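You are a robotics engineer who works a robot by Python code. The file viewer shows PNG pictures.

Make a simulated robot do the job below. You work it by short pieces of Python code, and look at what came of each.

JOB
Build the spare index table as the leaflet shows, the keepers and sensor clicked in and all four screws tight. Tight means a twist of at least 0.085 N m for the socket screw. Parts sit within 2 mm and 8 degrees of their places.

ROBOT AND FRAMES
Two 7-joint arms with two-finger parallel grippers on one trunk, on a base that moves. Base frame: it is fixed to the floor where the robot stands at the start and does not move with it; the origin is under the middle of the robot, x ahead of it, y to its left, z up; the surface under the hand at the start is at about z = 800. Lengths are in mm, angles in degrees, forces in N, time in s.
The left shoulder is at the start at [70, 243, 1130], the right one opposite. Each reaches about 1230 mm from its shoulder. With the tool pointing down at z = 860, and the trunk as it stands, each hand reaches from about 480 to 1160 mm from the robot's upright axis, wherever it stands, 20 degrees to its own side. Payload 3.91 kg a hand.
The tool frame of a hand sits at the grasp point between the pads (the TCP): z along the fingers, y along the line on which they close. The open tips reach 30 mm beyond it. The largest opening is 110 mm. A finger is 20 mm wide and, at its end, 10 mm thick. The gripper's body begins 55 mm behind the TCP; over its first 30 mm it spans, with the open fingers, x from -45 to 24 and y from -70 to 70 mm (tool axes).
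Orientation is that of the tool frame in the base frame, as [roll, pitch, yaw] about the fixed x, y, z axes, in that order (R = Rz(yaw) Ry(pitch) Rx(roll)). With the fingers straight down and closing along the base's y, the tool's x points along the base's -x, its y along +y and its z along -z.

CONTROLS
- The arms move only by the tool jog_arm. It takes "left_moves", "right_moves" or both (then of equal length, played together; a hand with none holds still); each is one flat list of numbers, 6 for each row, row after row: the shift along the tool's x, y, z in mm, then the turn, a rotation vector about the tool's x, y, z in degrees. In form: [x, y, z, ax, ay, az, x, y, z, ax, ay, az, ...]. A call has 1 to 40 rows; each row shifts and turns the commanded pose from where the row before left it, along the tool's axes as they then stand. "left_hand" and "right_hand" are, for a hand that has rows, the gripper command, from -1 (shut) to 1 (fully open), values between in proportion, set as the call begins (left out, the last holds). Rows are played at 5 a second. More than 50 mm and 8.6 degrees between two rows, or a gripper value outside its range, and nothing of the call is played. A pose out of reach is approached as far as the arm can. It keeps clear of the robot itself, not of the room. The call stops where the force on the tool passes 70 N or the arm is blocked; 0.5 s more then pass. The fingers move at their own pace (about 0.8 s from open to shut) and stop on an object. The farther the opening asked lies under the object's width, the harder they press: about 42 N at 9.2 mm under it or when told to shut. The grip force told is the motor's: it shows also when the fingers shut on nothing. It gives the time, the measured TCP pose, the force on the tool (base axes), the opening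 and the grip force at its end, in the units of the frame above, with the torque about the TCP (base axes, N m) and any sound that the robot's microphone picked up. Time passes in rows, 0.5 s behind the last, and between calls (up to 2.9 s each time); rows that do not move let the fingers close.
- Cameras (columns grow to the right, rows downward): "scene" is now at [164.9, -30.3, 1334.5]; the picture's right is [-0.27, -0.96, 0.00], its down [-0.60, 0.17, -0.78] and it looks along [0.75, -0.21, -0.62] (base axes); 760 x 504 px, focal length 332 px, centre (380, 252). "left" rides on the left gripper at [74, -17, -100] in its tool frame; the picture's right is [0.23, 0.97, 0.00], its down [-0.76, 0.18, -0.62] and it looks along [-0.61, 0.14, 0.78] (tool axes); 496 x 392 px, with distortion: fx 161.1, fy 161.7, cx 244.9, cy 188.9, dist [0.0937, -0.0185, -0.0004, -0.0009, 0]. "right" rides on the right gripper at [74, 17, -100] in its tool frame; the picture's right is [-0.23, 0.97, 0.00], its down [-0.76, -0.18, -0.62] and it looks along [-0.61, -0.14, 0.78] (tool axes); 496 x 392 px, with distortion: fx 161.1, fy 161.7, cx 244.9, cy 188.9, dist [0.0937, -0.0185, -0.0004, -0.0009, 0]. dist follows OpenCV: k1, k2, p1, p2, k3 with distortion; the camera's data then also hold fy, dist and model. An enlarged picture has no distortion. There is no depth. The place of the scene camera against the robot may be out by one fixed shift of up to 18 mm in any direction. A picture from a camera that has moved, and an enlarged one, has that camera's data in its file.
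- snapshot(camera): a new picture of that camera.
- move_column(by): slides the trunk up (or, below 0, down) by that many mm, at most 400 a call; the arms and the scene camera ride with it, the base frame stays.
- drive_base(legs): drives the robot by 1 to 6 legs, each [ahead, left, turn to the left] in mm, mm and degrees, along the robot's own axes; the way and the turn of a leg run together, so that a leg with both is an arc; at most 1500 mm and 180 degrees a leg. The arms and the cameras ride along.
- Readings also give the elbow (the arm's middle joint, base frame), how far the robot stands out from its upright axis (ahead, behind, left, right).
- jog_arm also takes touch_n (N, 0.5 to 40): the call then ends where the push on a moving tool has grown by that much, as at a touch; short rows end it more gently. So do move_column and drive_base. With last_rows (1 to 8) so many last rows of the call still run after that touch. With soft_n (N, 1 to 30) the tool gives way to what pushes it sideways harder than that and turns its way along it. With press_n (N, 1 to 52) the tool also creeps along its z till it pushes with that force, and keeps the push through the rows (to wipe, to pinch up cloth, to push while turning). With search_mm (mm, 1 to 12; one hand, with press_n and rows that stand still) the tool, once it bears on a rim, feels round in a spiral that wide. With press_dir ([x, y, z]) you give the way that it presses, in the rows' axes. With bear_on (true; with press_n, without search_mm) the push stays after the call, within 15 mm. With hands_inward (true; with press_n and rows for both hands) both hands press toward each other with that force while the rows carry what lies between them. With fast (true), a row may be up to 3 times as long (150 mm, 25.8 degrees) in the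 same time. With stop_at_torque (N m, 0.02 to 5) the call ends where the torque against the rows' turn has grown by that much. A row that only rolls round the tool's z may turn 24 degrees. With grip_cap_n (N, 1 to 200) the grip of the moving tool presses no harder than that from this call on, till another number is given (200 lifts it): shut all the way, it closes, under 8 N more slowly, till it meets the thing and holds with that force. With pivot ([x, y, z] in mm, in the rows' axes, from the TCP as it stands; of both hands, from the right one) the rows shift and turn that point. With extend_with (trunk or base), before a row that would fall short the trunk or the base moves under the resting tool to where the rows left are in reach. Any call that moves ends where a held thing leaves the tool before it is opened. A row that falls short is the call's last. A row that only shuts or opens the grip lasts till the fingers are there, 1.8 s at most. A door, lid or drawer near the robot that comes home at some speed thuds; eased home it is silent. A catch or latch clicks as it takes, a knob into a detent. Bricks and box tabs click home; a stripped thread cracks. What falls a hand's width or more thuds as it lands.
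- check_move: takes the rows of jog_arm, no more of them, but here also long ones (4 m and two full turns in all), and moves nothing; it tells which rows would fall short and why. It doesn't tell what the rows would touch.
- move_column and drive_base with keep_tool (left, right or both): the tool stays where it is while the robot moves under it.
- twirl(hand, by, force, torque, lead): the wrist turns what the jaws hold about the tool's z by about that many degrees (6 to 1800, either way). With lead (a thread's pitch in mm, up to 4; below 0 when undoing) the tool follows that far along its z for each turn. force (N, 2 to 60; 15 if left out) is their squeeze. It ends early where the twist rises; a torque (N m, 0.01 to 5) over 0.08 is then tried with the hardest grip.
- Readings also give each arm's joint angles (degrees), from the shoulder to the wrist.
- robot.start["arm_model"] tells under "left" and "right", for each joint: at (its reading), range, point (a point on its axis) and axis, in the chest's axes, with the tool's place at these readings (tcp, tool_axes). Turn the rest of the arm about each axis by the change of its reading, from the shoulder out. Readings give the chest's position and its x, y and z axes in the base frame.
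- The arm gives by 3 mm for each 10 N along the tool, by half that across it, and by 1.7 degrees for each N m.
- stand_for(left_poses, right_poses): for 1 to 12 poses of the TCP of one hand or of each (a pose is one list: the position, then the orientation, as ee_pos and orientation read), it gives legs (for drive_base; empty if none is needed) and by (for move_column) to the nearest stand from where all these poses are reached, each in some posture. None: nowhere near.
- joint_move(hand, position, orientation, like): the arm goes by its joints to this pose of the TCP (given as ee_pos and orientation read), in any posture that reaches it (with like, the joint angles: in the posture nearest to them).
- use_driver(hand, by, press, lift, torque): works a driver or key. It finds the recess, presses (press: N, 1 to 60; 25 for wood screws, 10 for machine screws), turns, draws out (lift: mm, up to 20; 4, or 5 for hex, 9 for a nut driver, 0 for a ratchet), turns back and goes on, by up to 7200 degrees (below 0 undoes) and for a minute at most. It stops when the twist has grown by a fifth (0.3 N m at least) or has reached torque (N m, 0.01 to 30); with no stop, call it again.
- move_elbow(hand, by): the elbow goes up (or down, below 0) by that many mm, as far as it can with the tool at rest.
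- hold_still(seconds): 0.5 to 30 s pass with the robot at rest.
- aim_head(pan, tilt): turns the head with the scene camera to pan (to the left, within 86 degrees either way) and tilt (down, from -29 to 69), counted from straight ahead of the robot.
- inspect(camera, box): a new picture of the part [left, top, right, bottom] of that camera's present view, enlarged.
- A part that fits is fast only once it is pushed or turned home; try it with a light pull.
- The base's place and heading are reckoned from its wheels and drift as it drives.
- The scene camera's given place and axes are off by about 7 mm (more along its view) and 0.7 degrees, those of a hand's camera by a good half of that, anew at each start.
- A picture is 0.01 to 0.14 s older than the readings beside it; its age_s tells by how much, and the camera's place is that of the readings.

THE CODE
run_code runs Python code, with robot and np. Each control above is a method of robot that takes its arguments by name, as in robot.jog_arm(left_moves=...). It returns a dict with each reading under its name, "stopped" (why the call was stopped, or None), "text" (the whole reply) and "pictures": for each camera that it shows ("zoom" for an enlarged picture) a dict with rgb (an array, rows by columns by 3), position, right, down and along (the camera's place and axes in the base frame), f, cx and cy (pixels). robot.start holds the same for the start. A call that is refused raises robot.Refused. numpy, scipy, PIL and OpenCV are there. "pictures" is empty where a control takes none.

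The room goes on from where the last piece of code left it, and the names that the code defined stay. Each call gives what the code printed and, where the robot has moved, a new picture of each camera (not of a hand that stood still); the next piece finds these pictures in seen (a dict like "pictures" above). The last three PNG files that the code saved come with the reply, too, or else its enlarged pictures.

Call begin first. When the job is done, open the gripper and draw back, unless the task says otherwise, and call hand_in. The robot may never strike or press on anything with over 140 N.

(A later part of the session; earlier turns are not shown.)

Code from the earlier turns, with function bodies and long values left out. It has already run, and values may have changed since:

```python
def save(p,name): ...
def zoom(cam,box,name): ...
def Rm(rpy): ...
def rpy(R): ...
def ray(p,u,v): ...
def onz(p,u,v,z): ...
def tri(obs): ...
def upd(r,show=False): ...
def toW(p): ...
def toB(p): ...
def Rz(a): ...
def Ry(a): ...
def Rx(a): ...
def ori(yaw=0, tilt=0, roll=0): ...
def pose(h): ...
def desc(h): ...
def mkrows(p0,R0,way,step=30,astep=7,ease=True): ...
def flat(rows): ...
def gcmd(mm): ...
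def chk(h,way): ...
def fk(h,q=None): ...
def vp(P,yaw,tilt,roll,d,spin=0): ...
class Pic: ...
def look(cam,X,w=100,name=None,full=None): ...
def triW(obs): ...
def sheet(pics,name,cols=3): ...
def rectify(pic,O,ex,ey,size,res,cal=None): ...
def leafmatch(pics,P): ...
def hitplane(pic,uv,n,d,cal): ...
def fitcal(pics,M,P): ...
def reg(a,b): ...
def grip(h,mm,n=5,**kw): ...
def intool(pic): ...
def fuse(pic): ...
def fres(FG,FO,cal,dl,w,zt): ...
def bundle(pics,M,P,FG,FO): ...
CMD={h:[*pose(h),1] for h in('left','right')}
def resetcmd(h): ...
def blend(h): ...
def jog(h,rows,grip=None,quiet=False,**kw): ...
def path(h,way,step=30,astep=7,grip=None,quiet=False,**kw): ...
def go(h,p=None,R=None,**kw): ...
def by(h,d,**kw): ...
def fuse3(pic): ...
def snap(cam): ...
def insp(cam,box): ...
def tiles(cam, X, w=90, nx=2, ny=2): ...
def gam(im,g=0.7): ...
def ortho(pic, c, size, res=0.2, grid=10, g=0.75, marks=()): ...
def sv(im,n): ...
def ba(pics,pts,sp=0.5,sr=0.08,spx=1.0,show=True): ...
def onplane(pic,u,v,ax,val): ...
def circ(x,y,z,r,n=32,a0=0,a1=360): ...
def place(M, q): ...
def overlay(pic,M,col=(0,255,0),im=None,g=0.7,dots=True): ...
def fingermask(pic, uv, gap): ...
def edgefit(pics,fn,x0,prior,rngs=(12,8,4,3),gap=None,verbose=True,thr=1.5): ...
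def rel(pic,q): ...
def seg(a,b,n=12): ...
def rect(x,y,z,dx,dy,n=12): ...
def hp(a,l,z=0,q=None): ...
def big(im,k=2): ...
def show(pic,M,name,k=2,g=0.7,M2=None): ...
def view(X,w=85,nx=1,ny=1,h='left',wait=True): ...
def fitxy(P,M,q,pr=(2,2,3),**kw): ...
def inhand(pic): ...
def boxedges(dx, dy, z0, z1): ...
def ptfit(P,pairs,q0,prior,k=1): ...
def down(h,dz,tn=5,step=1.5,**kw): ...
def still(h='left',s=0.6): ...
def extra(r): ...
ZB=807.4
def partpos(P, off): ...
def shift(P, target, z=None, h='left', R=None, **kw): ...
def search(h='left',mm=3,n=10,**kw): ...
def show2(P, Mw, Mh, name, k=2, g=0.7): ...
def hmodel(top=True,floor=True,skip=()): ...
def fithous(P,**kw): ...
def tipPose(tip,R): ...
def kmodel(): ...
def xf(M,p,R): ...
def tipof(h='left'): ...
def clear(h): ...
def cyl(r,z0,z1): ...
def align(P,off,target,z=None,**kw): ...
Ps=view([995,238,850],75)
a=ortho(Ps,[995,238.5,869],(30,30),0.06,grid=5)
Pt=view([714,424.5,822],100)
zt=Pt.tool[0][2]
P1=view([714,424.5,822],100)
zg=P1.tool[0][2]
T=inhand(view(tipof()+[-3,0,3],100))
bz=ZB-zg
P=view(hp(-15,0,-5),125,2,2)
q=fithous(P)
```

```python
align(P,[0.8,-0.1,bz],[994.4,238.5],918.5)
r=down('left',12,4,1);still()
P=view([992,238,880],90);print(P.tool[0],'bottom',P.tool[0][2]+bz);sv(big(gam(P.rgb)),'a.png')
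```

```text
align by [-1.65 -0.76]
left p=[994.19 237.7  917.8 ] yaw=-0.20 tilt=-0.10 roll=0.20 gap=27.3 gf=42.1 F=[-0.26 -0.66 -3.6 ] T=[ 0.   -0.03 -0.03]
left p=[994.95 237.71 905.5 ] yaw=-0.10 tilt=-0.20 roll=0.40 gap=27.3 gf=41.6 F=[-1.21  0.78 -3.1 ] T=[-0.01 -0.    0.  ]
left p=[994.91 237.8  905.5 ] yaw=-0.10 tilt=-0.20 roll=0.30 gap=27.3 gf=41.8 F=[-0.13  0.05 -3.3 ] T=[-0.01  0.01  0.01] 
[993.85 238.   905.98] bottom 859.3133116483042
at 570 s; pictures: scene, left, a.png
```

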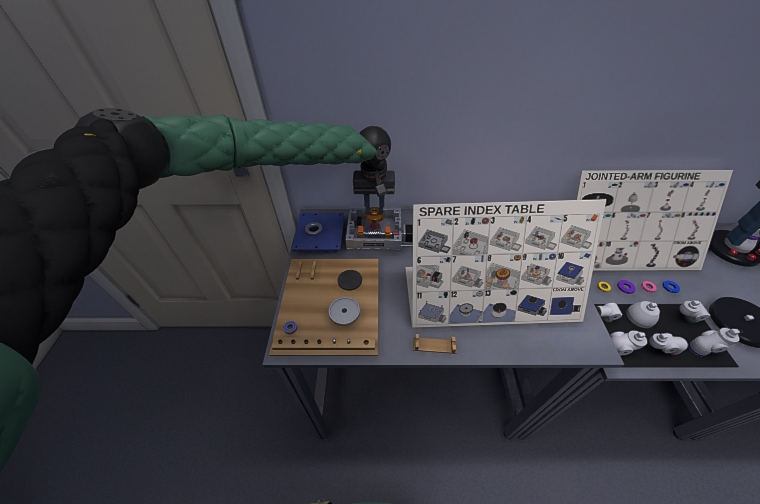

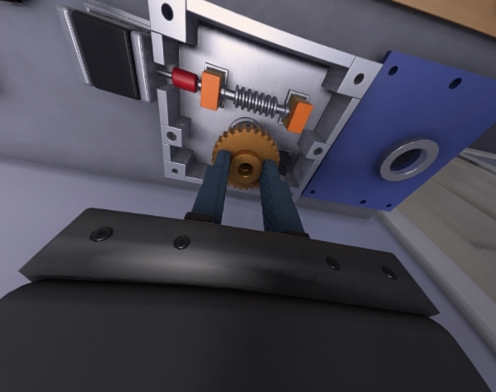

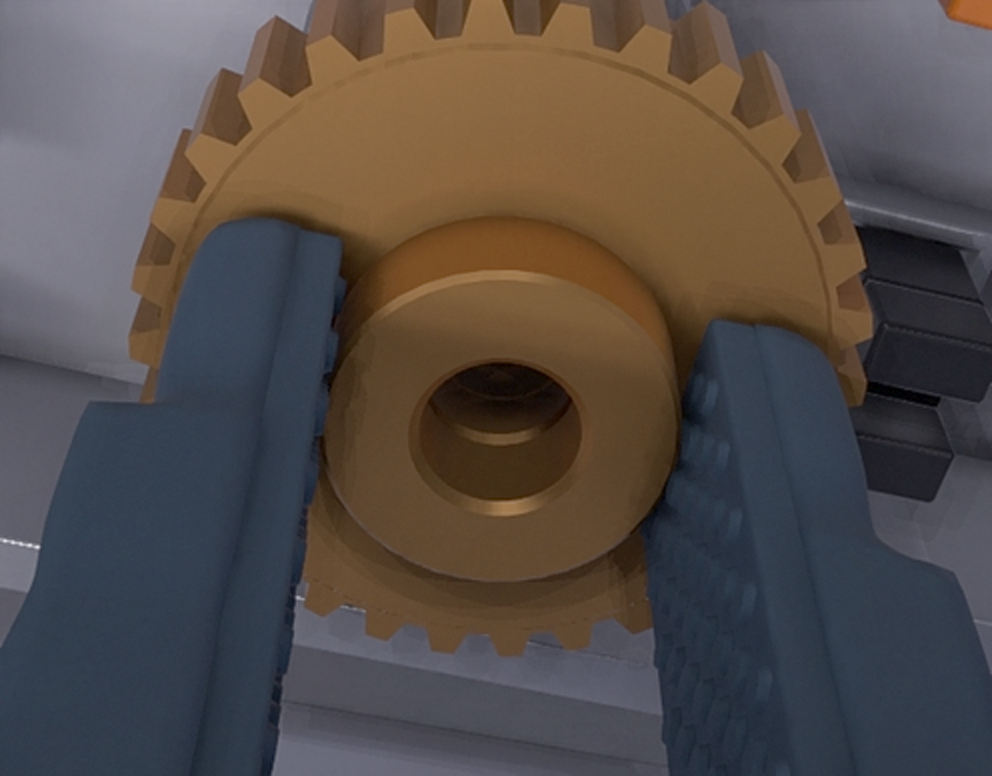

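```python
r=down('left',44,5,1.5);still()
P=view([985,238,835],110);print(P.tool[0],'bottom',P.tool[0][2]+bz);sv(big(gam(P.rgb)),'a.png')
```

```text
>> stopped in row 29 (left hand): the force on the tool changed by as much as was asked; the commanded pose now lies on the row's line, as far along as the tool got | 
left p=[994.4  239.21 868.2 ] yaw=-0.10 tilt=-0.20 roll=0.30 gap=27.3 gf=41.9 F=[ 0.13 -0.05 -1.1 ] T=[ 0.02  0.01 -0.01]
left p=[994.4  239.21 868.2 ] yaw=-0.10 tilt=-0.20 roll=0.30 gap=27.3 gf=42.3 F=[-0.86 -0.27 -0.9 ] T=[-0.03 -0.03  0.01] 
[994.3  237.94 867.6 ] bottom 820.9250755681079
at 577 s; pictures: scene, left, a.png
```

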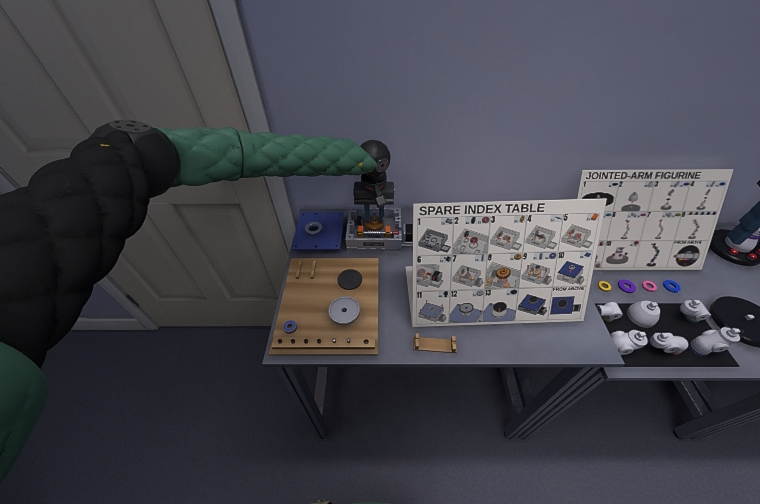

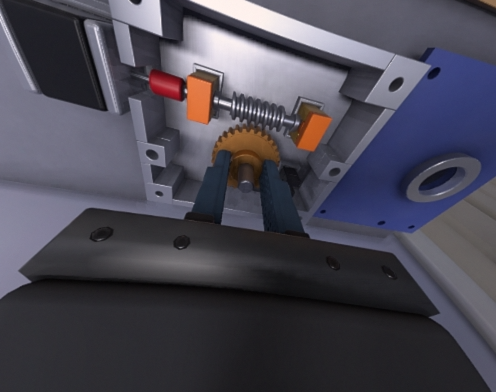

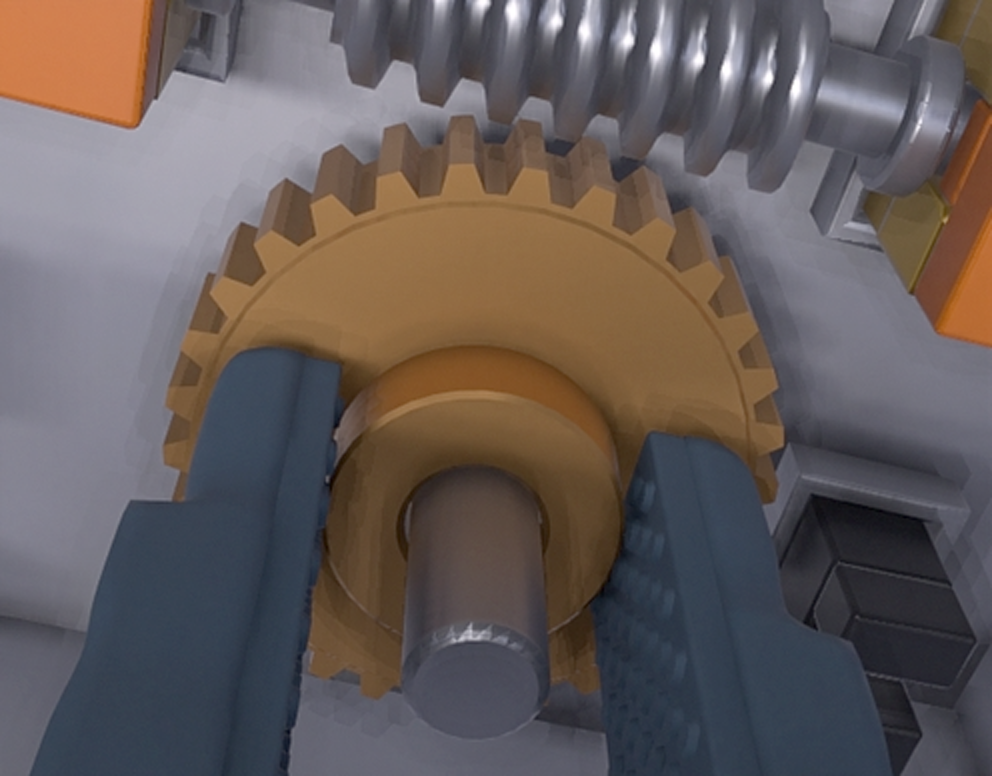

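```python
r=down('left',2,6,1,quiet=True)
grip('left',38,n=5)
by('left',[0,0,55],step=10)
path('left',[([880,310,935],ori(0)),([620,293,920],ori(0)),([609,293.1,875],ori(0))],grip=gcmd(20))
P=view([609,300,826],70);print(P.tool[0])
sheet([ortho(P,[609,293,832.6],(24,30),0.05,grid=5),ortho(P,[609,293,820],(24,30),0.05,grid=5)],'a.png');sv(big(gam(P.rgb)),'b.png')
```

```text
left p=[994.13 238.33 865.1 ] yaw=-0.10 tilt=-0.20 roll=0.40 gap=37.4 gf=0.3 F=[ 0.44 -0.25  0.6 ] T=[-0.   -0.02  0.  ]
left p=[994.34 238.86 920.7 ] yaw=-0.10 tilt=-0.20 roll=0.40 gap=37.4 gf=0.1 F=[-0.5  -0.11  0.4 ] T=[-0.01 -0.    0.03]
  (cmd/meas differ [-1.93 -0.6  -4.7 ] )
left p=[607.07 292.5  870.3 ] yaw=0.30 tilt=0.10 roll=-0.00 gap=20.3 gf=0.0 F=[ 0.98 -0.01  0.4 ] T=[0.   0.04 0.03]
[607.01 292.04 871.15]
at 585 s; pictures: scene, left, a.png, b.png
```

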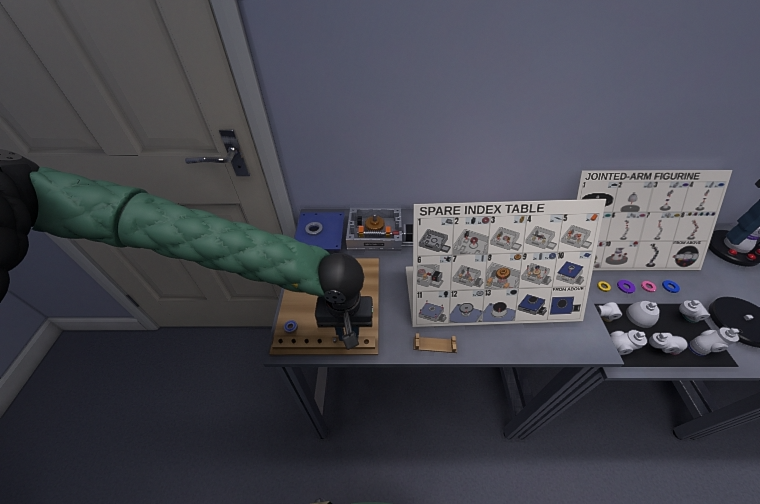

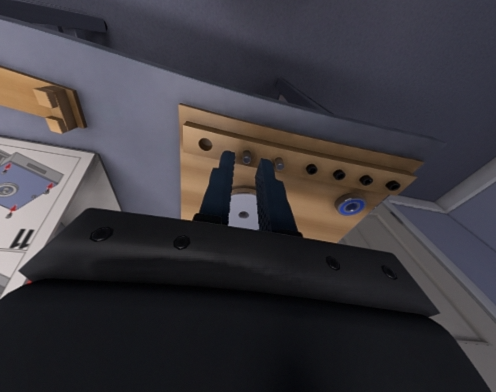

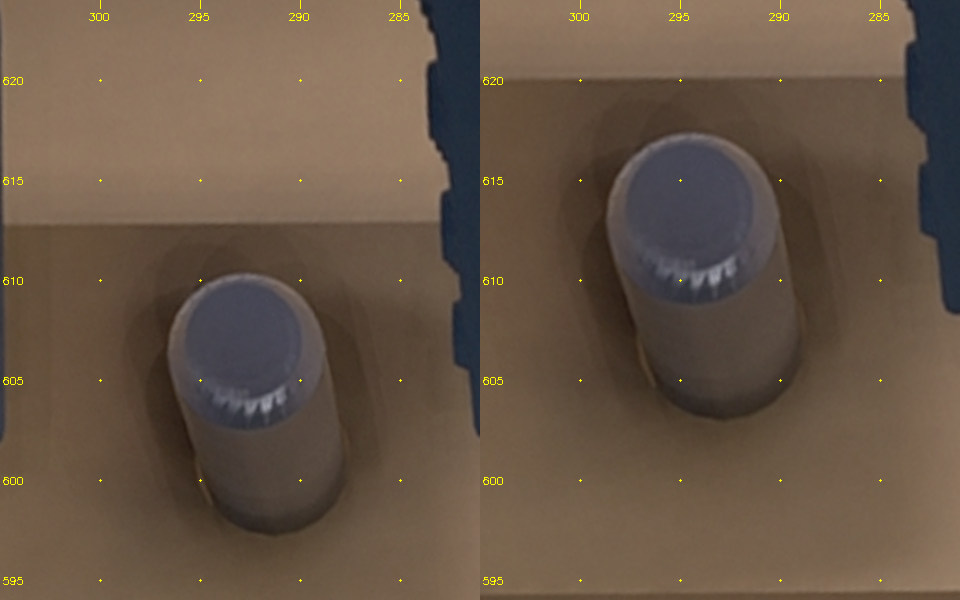

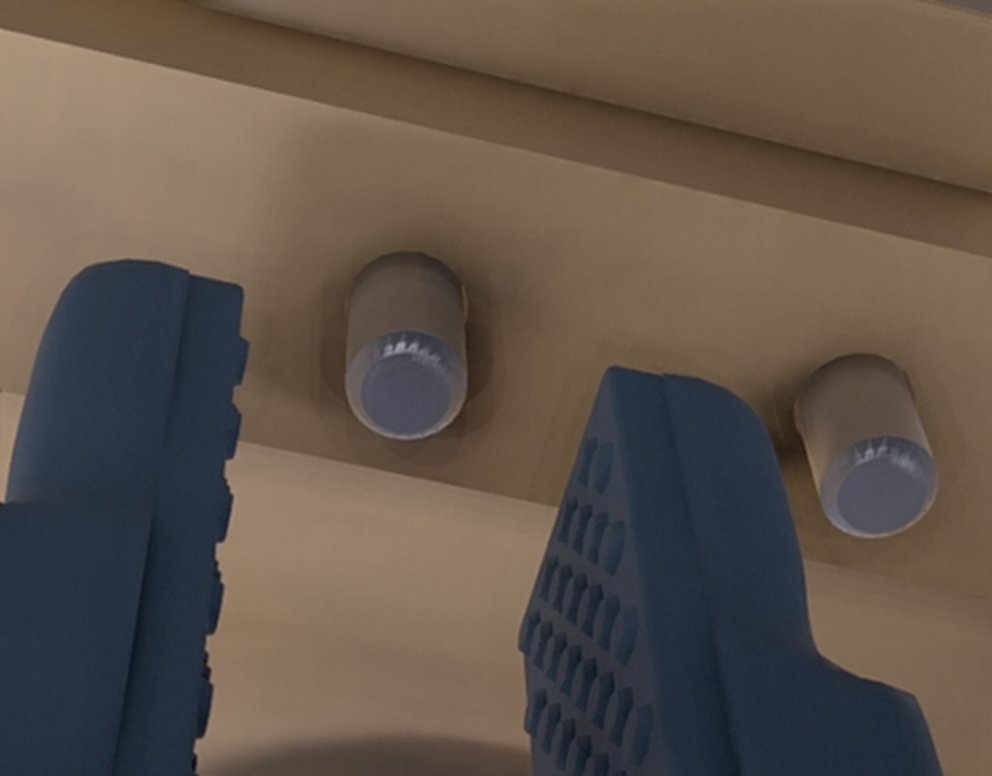

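```python
def sync(P,h='left'):
    CMD[h]=[P.tool[0].copy(),CMD[h][1],2]
sync(P)
shift(P,[607.1,292.8,855.3],step=4,touch_n=4)
grip('left',0,n=8)
P1=view([607,293,828],60);zg=P1.tool[0][2];print(P1.tool[0])
by('left',[0,0,16],step=3,touch_n=8);by('left',[0,0,50],step=12)
HOUS=np.array([979.2,238.7,846.3,-0.76])
tg=hp(0,72)
path('left',[([900,320,930],ori(0)),([tg[0],tg[1],925],ori(0)),([tg[0],tg[1],900],ori(0))],step=25)
P=view(hp(-2,72,4),60);print(P.tool[0],tg)
bz=ZB-zg
show2(P,place(hmodel(floor=False),HOUS),cyl(4,bz+1,831.6-zg),'a.png');
```

```text
left p=[609.89 292.54 856.3 ] yaw=0.30 tilt=0.20 roll=-0.10 gap=20.3 gf=0.2 F=[ 0.42  0.29 -0.1 ] T=[0.01 0.   0.03]
left p=[607.5  292.26 857.6 ] yaw=0.30 tilt=0.10 roll=-0.00 gap=6.1 gf=42.1 F=[-0.78 -0.45  1.2 ] T=[-0.02 -0.01 -0.04]
[608.07 291.99 857.84]
left p=[610.2  291.58 872.6 ] yaw=0.30 tilt=0.10 roll=-0.00 gap=6.0 gf=42.5 F=[-0.5  -0.11 -0.5 ] T=[0.02 0.01 0.  ]
left p=[607.7  292.56 923.5 ] yaw=0.30 tilt=0.10 roll=-0.00 gap=6.1 gf=41.9 F=[-0.7   0.35 -0.6 ] T=[0.03 0.01 0.  ]
left p=[979.65 310.69 899.8 ] yaw=0.30 tilt=-0.00 roll=-0.00 gap=6.2 gf=42.0 F=[ 0.2  -0.46 -0.5 ] T=[-0.03 -0.    0.02]
[980.08 310.74 900.56] [980.16 310.69 846.3 ]
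at 598 s; pictures: scene, left, a.png
```

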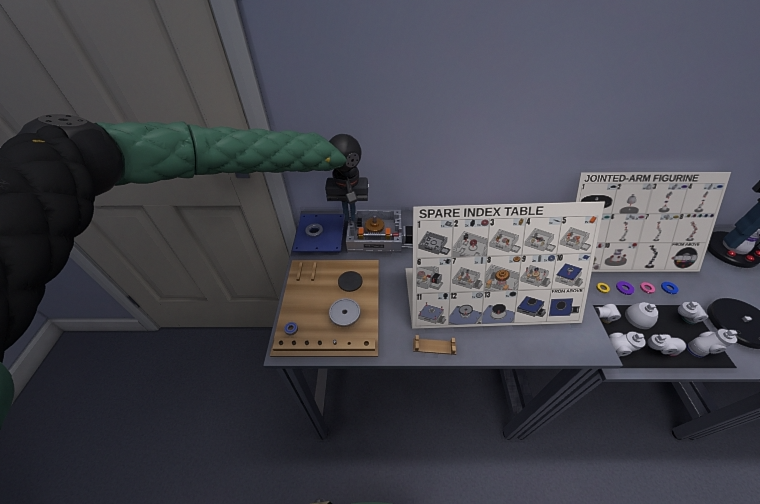

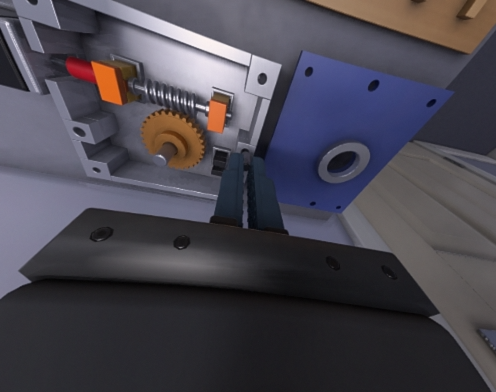

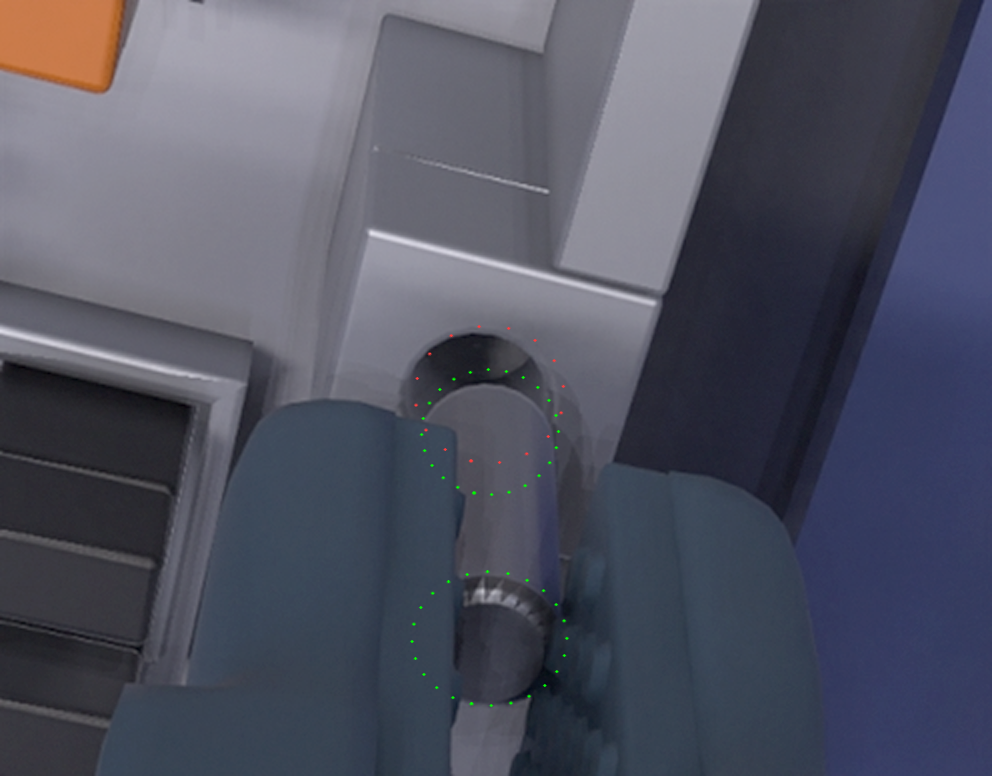

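```python
shift(P,[979.7,310.1],898.5)
r=down('left',20,4,1);still()
P=view(hp(-2,72,4),60);print(P.tool[0],'bottom',P.tool[0][2]+bz);sv(big(gam(P.rgb)),'a.png')
```

```text
left p=[978.29 309.55 899.7 ] yaw=0.30 tilt=0.10 roll=-0.00 gap=5.3 gf=42.5 F=[0.29 0.34 0.4 ] T=[ 0.03 -0.01  0.  ]
  >> stopped in row 16 (left hand): the force on the tool changed by as much as was asked; the commanded pose now lies on the row's line, as far along as the tool got | 
left p=[979.39 310.03 886.4 ] yaw=-0.10 tilt=-0.00 roll=-0.40 gap=5.9 gf=42.2 F=[-0.67  0.03  0.  ] T=[-0.02  0.04  0.  ]
left p=[979.35 310.12 886.3 ] yaw=-0.10 tilt=-0.00 roll=-0.50 gap=6.0 gf=42.0 F=[-0.49  0.11  0.8 ] T=[ 0.02  0.01 -0.03] 
[979.79 310.28 886.33] bottom 835.8948338522672
at 603 s; pictures: scene, left, a.png
```

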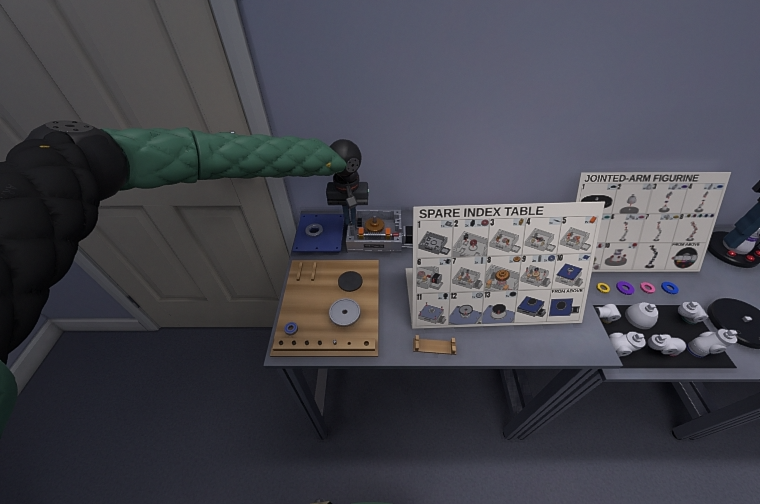

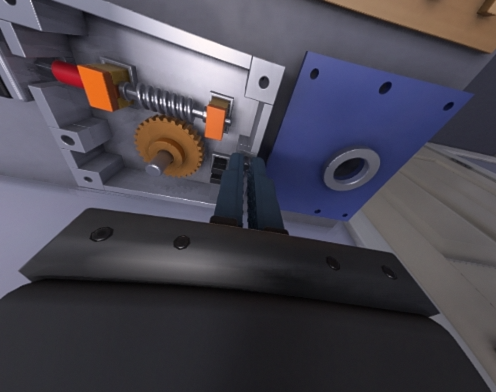

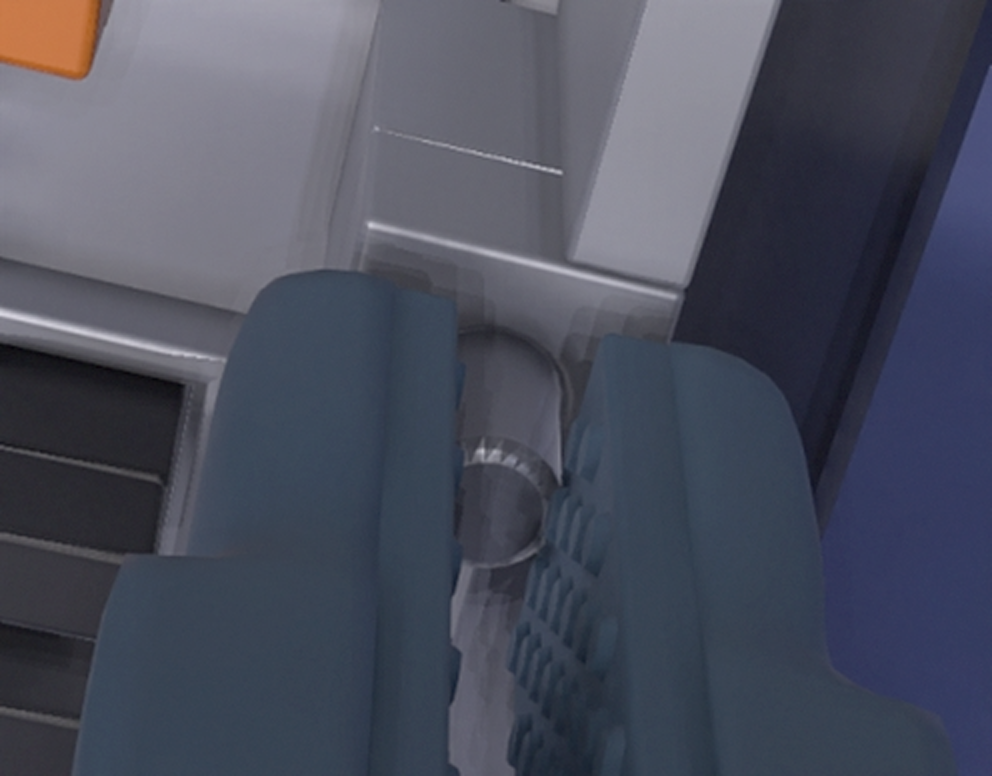

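```python
r=down('left',4,8,1)
grip('left',20,n=4)
by('left',[0,0,25],step=8)
Pd=view(hp(-2,72,4),60);print(Pd.tool[0])
a=[ortho(Pd,[980,310,z],(24,30),0.05,grid=5) for z in (846.3,860)]
path('left',[([900,320,925],ori(0)),([620,325.6,920],ori(0)),([609,325.6,875],ori(0))])
P=view([609,325,826],60);print(P.tool[0])
sheet(a+[ortho(P,[609,325.6,832.6],(24,30),0.05,grid=5)],'a.png')
```

```text
left p=[979.49 310.07 886.2 ] yaw=-0.10 tilt=-0.00 roll=-0.40 gap=6.2 gf=41.8 F=[-1.87  1.04  8.6 ] T=[0.05 0.06 0.02]
left p=[978.78 310.2  886.9 ] yaw=-0.10 tilt=-0.10 roll=-0.40 gap=20.4 gf=0.1 F=[0.31 0.79 0.3 ] T=[0.02 0.01 0.  ]
left p=[979.31 310.21 908.  ] yaw=-0.10 tilt=-0.10 roll=-0.40 gap=20.4 gf=0.0 F=[-0.38  0.38 -0.5 ] T=[-0.01  0.01 -0.03]
[979.54 309.96 908.28]
left p=[609.37 325.7  873.7 ] yaw=-0.20 tilt=-0.00 roll=0.20 gap=20.4 gf=0.1 F=[-0.29  0.42 -0.4 ] T=[0.02 0.04 0.01]
[609.47 325.35 874.94]
at 612 s; pictures: scene, left, a.png
```

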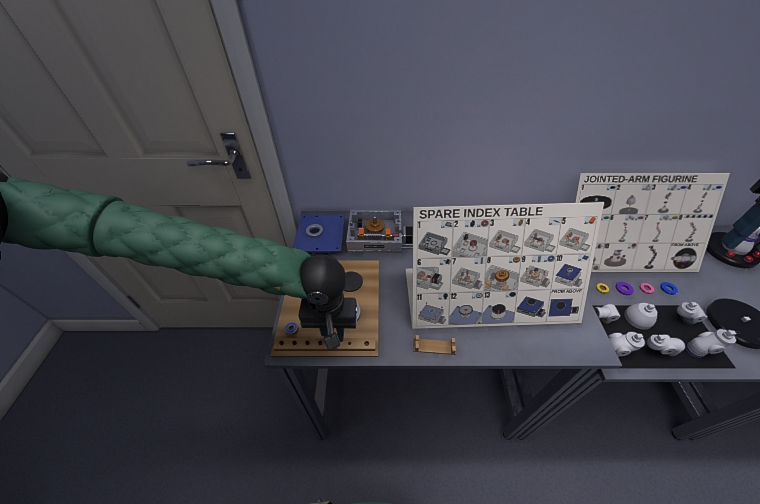

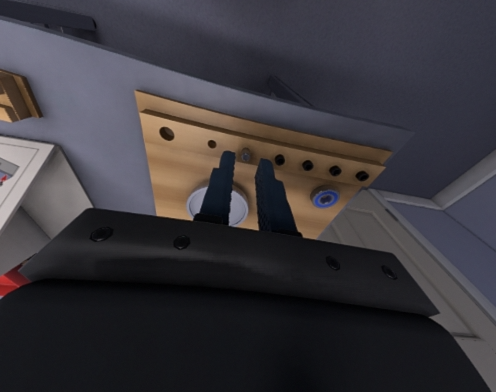

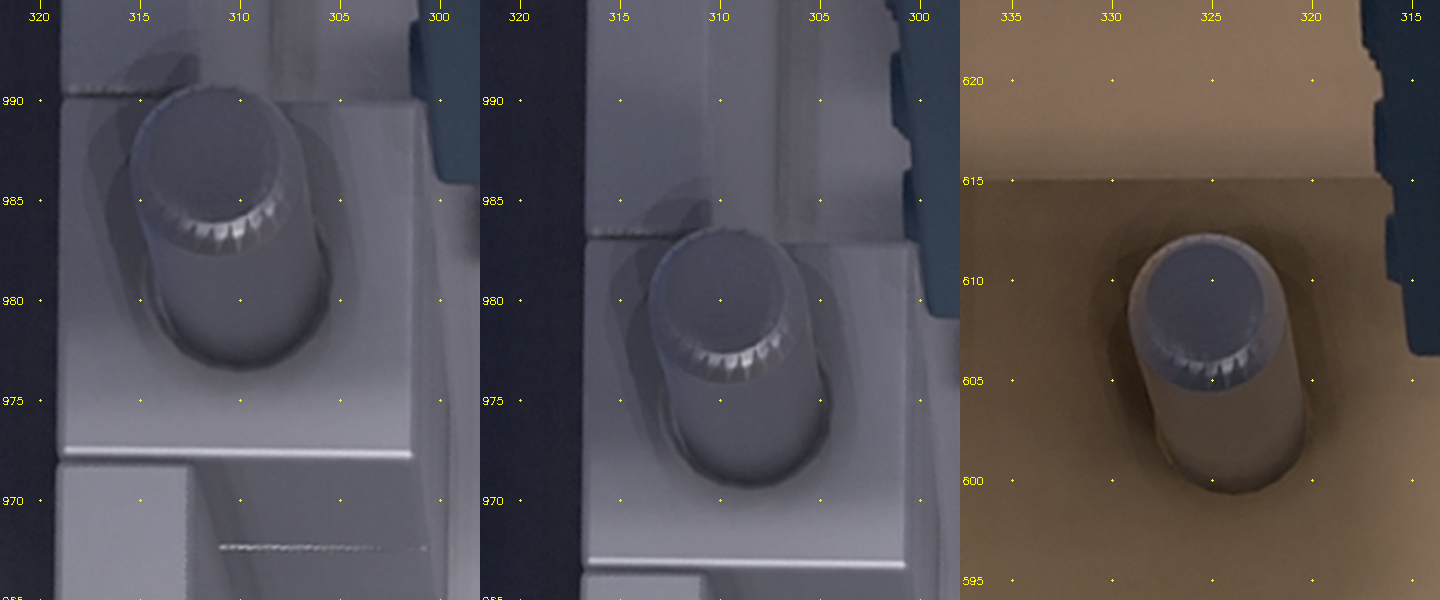

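```python
sync(P)
shift(P,[609.1,325.3,854.5],step=4,touch_n=4)
grip('left',0,n=8)
P1=view([607,325,828],60);zg=P1.tool[0][2];print(P1.tool[0])
by('left',[0,0,16],step=3,touch_n=8);by('left',[0,0,50],step=12)
tg=hp(20,-72)
path('left',[([900,320,945],ori(0)),([980,240,945],ori(0)),([tg[0],tg[1],935],ori(0)),([tg[0],tg[1],zg+44],ori(0))],step=25)
P=view(hp(18,-72,4),60);print(P.tool[0],tg,clear('left'))
bz=ZB+0.6-zg
show2(P,place(hmodel(floor=False),HOUS),cyl(4,bz+1,831.6-zg),'a.png');
```

```text
left p=[608.72 326.18 854.3 ] yaw=-0.20 tilt=-0.00 roll=0.20 gap=20.4 gf=0.1 F=[-0.29 -0.34 -0.1 ] T=[ 0.02 -0.   -0.03]
left p=[608.68 326.28 854.2 ] yaw=-0.20 tilt=-0.00 roll=0.20 gap=6.5 gf=42.3 F=[ 0.23 -0.77  0.3 ] T=[-0.03  0.02 -0.02]
[608.58 325.46 854.3 ]
left p=[608.6  324.71 869.9 ] yaw=-0.20 tilt=-0.00 roll=0.20 gap=6.5 gf=41.7 F=[-1.17 -0.07  0.1 ] T=[0.02 0.01 0.  ]
left p=[607.89 326.58 919.9 ] yaw=-0.20 tilt=-0.00 roll=0.20 gap=6.5 gf=42.0 F=[-0.1  -0.26 -0.6 ] T=[-0.02  0.02  0.02]
left p=[998.73 167.12 899.7 ] yaw=0.30 tilt=0.10 roll=-0.20 gap=6.5 gf=41.9 F=[-0.13 -0.71 -0.4 ] T=[ 0.03 -0.02  0.  ]
[999.   166.93 898.86] [998.24 166.44 846.3 ] ([(447, 1.0), (164, 0.85), (179, 0.13)], array([ 700.,  545., 1254.]), array([ 991.,  168., 1098.]))
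at 626 s; pictures: scene, left, a.png
```

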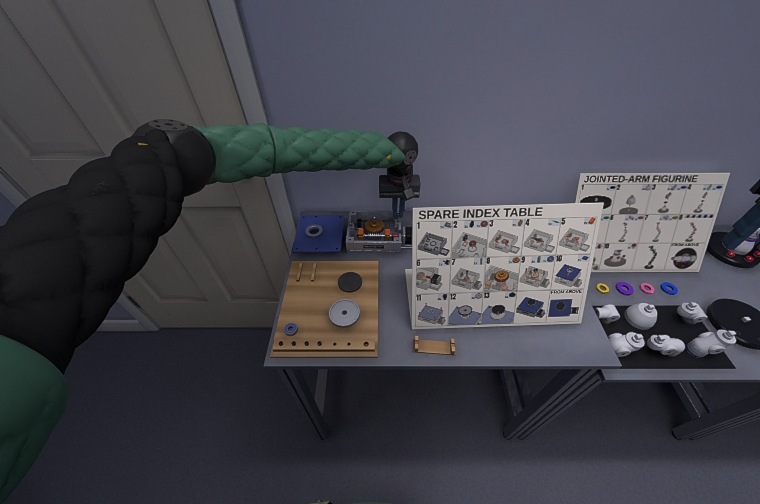

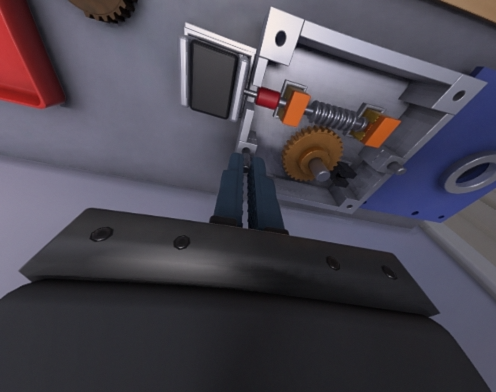

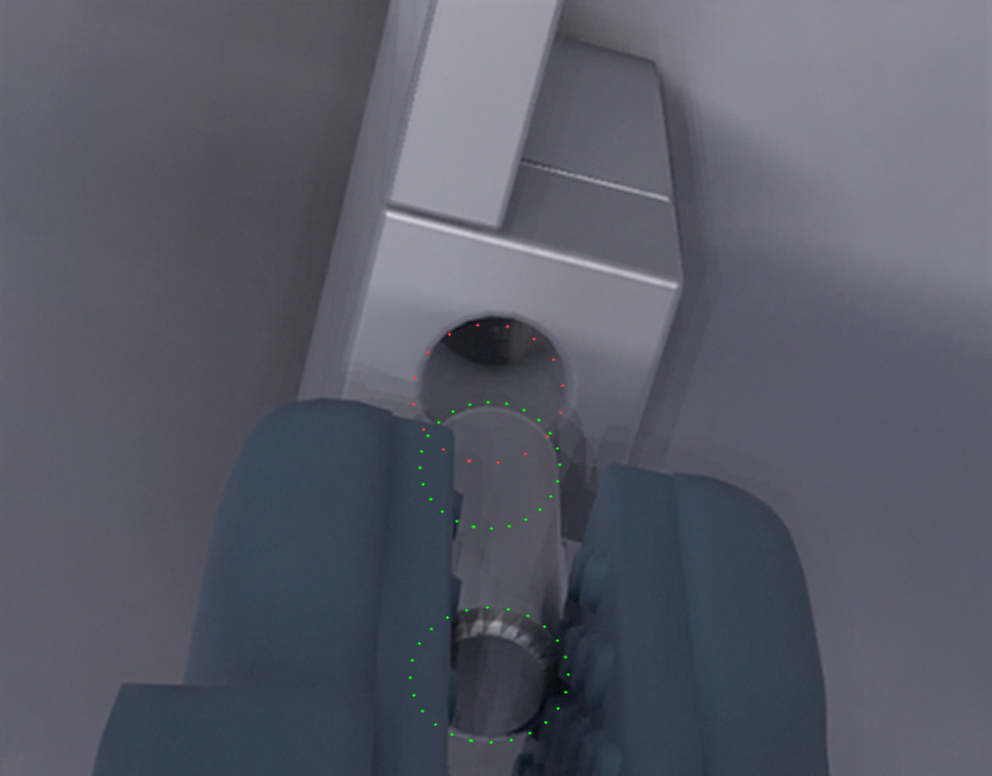

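```python
shift(P,[996.9,166.7],895.5)
r=down('left',18,4,1);still()
P=view(hp(18,-72,4),60);print(P.tool[0],'bottom',P.tool[0][2]+bz);sv(big(gam(P.rgb)),'a.png')
```

```text
left p=[996.94 166.45 895.2 ] yaw=0.40 tilt=0.10 roll=-0.20 gap=6.5 gf=42.5 F=[ 0.4  -0.15  0.  ] T=[ 0.01 -0.01  0.  ]
  >> stopped in row 17 (left hand): the force on the tool changed by as much as was asked; the commanded pose now lies on the row's line, as far along as the tool got | 
left p=[996.46 167.55 883.  ] yaw=0.40 tilt=0.10 roll=-0.20 gap=6.5 gf=41.9 F=[-1.1   0.28 -0.3 ] T=[0.01 0.03 0.  ]
left p=[996.52 167.68 883.1 ] yaw=0.40 tilt=0.10 roll=-0.20 gap=6.5 gf=42.1 F=[0.44 0.74 0.7 ] T=[-0.02 -0.04  0.02] 
[996.82 167.18 882.34] bottom 836.03984987576
at 631 s; pictures: scene, left, a.png
```

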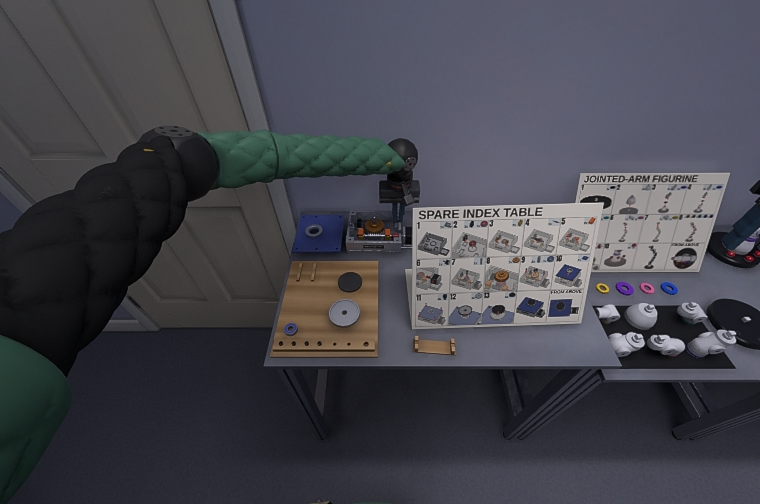

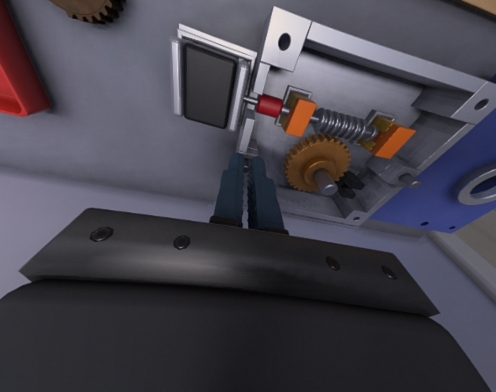

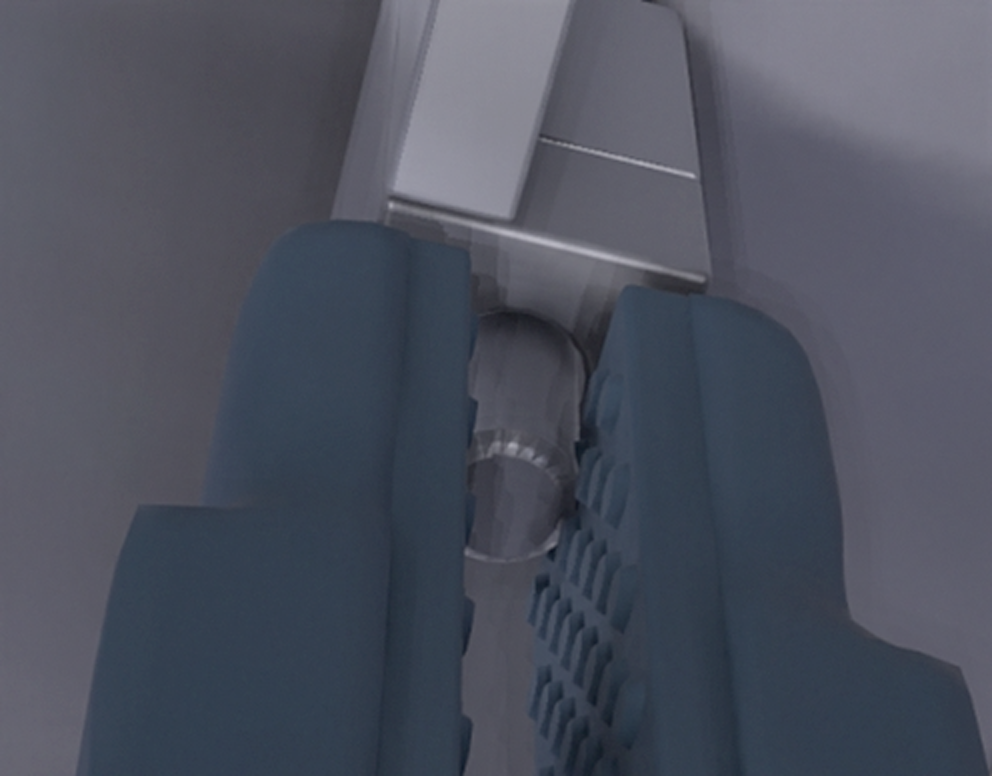

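```python
r=down('left',3,7,1,quiet=True)
grip('left',20,n=4)
by('left',[0,0,55],step=10)
path('left',[([980,240,945],ori(0)),([880,330,940],ori(0)),([655,436,920],ori(0)),([649.4,436.4,870],ori(0))],grip=gcmd(44))
P=view([649,436,815],75);print(P.tool[0])
x=edgefit(P,lambda x:[circ(x[0],x[1],817.4,x[2],40),circ(x[0],x[1],817.4,x[3],32)],[649.4,436.4,13.4,9],[2,2,.7,.7],rngs=(10,5,3,2))
BLU=[circ(0,0,0,x[2],40),circ(0,0,0,x[3],32)]
show(P,place(BLU,[x[0],x[1],817.4,0]),'a.png');
```

```text
left p=[996.69 167.54 883.3 ] yaw=0.40 tilt=-0.00 roll=-0.10 gap=20.3 gf=0.0 F=[-0.29  0.42 -0.1 ] T=[ 0.02 -0.01  0.  ]
left p=[997.74 167.88 932.8 ] yaw=0.40 tilt=-0.00 roll=-0.10 gap=20.3 gf=0.1 F=[0.61 0.6  0.4 ] T=[ 0.01  0.   -0.03]
left p=[650.93 438.91 869.6 ] yaw=-0.10 tilt=-0.10 roll=0.00 gap=44.3 gf=0.1 F=[-0.35 -0.7   0.1 ] T=[0.   0.   0.04]
[650.23 438.18 870.24]
fit [650.65 436.83  13.     9.34] n 72 of 72 med|r| 0.05 in1px 1.00
at 641 s; pictures: scene, left, a.png
```

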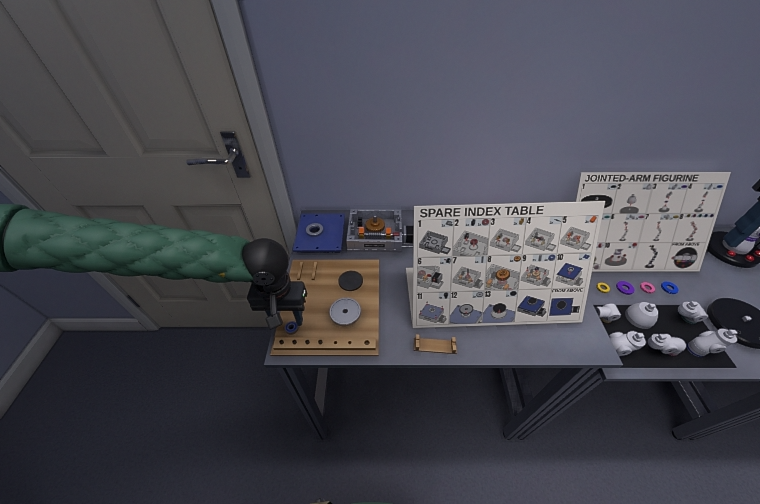

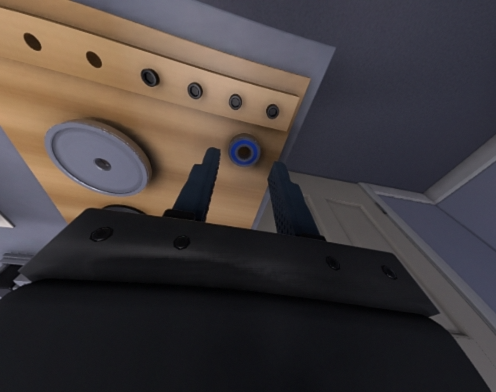

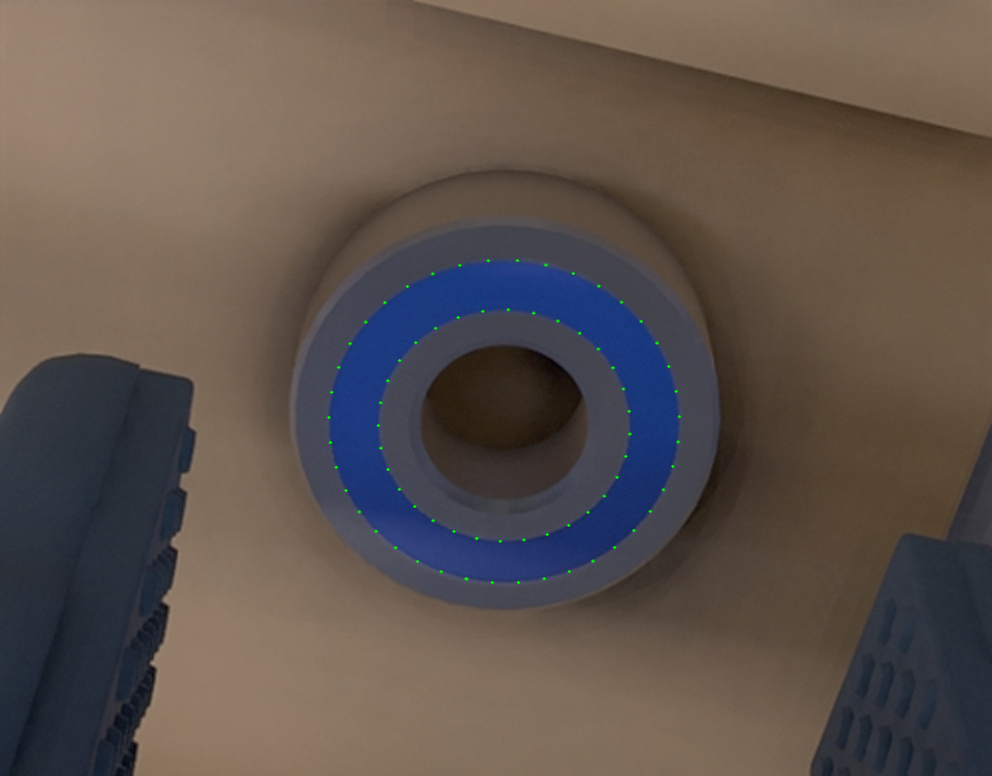

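```python
sync(P)
shift(P,[x[0],x[1],840.3],step=5,touch_n=4)
grip('left',0,n=8)
P1=view([650,436,815],75);zg=P1.tool[0][2];print(P1.tool[0])
by('left',[0,0,70],step=12)
path('left',[([880,330,945],ori(0)),([994.5,238.7,945],ori(0)),([994.5,238.7,935],ori(0))],step=25)
P=view([992,238.7,885],75);print(P.tool[0])
qh=edgefit(inhand(P),lambda x:place(BLU,[*x,0]),[0,0,817.4-zg],[2,2,1],rngs=(10,5,3,2));bz=qh[2]-10
sv(ortho(P,[995,238.5,869],(30,30),0.05,grid=5),'a.png');sv(big(gam(P.rgb)),'b.png')
```

```text
left p=[650.68 436.73 840.3 ] yaw=-0.20 tilt=-0.10 roll=0.00 gap=44.3 gf=0.0 F=[-0.17  0.14  0.7 ] T=[0.   0.   0.01]
left p=[650.51 436.11 840.2 ] yaw=-0.30 tilt=0.40 roll=0.20 gap=30.6 gf=41.5 F=[ 0.53 -0.21  0.6 ] T=[ 0.04  0.01 -0.02]
[650.55 436.14 840.34]
left p=[650.01 436.76 910.1 ] yaw=-0.30 tilt=0.40 roll=0.20 gap=30.6 gf=42.6 F=[-0.74 -0.54 -0.4 ] T=[-0.01  0.01  0.  ]
left p=[994.74 237.94 934.8 ] yaw=-0.30 tilt=0.30 roll=0.10 gap=30.6 gf=42.1 F=[-0.3   0.19 -0.4 ] T=[-0.01 -0.01  0.  ]
[994.28 237.56 934.58]
fit [  0.48  -0.07 -22.69] n 63 of 72 med|r| 0.11 in1px 1.00
at 652 s; pictures: scene, left, a.png, b.png
```

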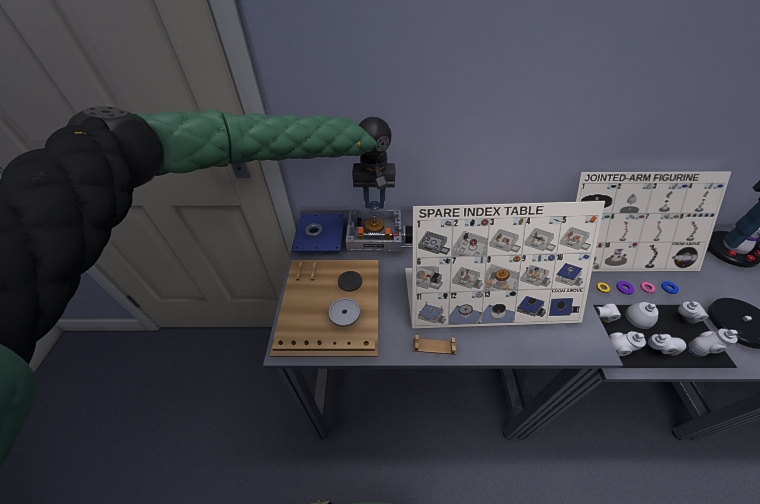

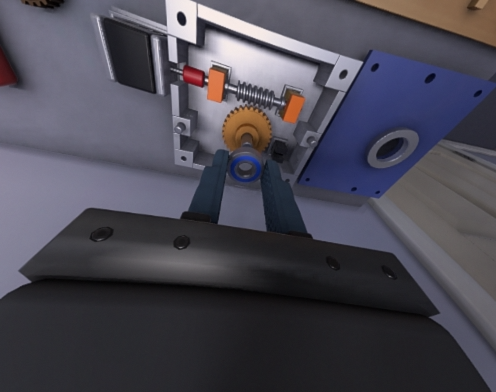

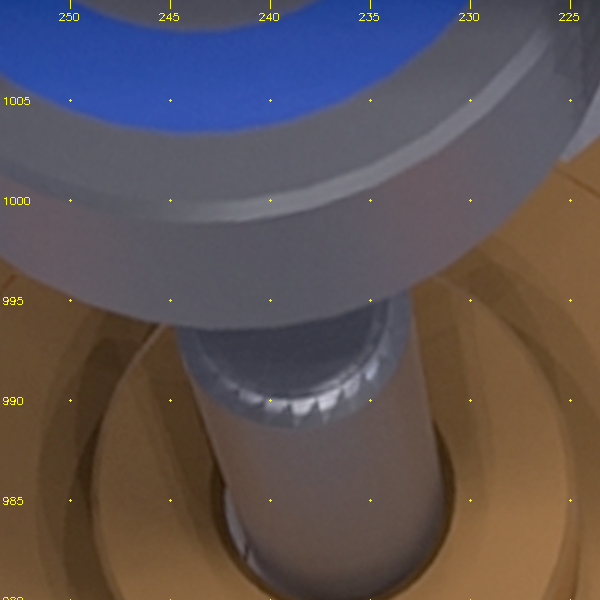

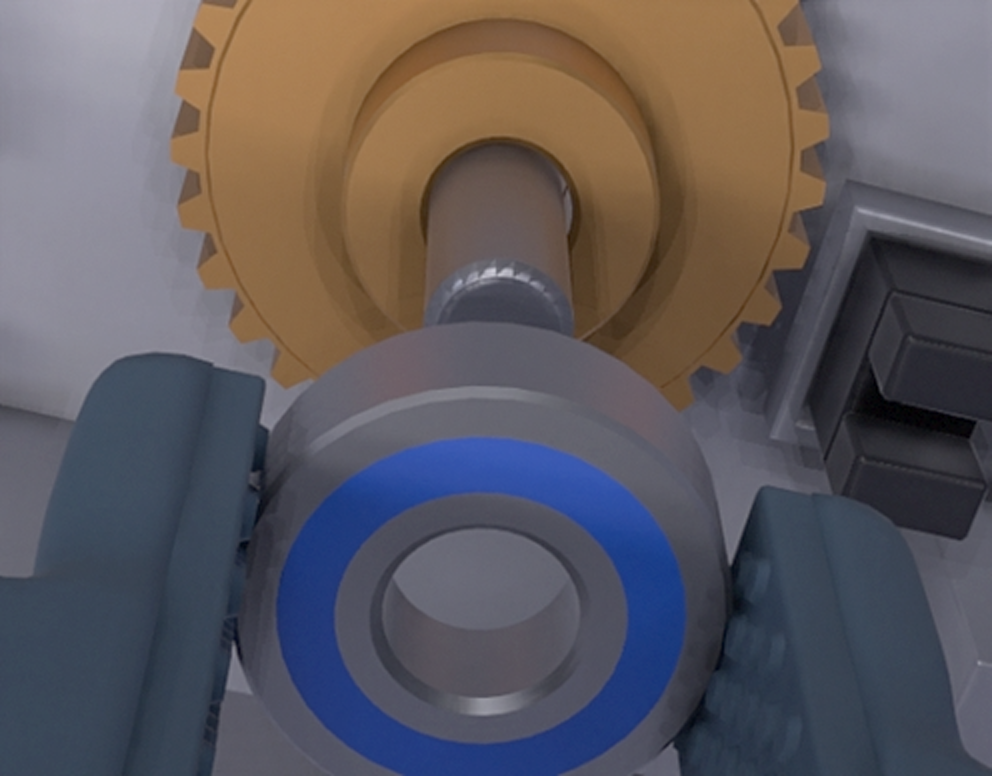

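```python
align(P,[qh[0],qh[1],bz],[994.6,238.8],905,step=8)
r=down('left',32,4,1);still()
P=view([990,238.7,850],75);print(P.tool[0],'bottom',P.tool[0][2]+bz);sv(big(gam(P.rgb)),'a.png')
```

```text
align by [-0.29  1.21]
left p=[994.27 239.27 904.7 ] yaw=-0.30 tilt=0.30 roll=0.20 gap=30.6 gf=42.3 F=[ 0.46  0.2  -0.2 ] T=[-0.    0.01  0.02]
  >> stopped in row 30 (left hand): the force on the tool changed by as much as was asked; the commanded pose now lies on the row's line, as far along as the tool got | 
left p=[994.57 238.09 878.4 ] yaw=-0.30 tilt=0.30 roll=0.20 gap=30.6 gf=41.7 F=[-0.12  0.27 -0.7 ] T=[ 0.01 -0.03 -0.01]
left p=[994.57 238.09 878.6 ] yaw=-0.30 tilt=0.30 roll=0.20 gap=30.6 gf=42.2 F=[ 0.66 -0.26 -0.4 ] T=[ 0.02 -0.01 -0.02] 
[994.42 237.79 879.27] bottom 846.5747778908009
at 661 s; pictures: scene, left, a.png
```

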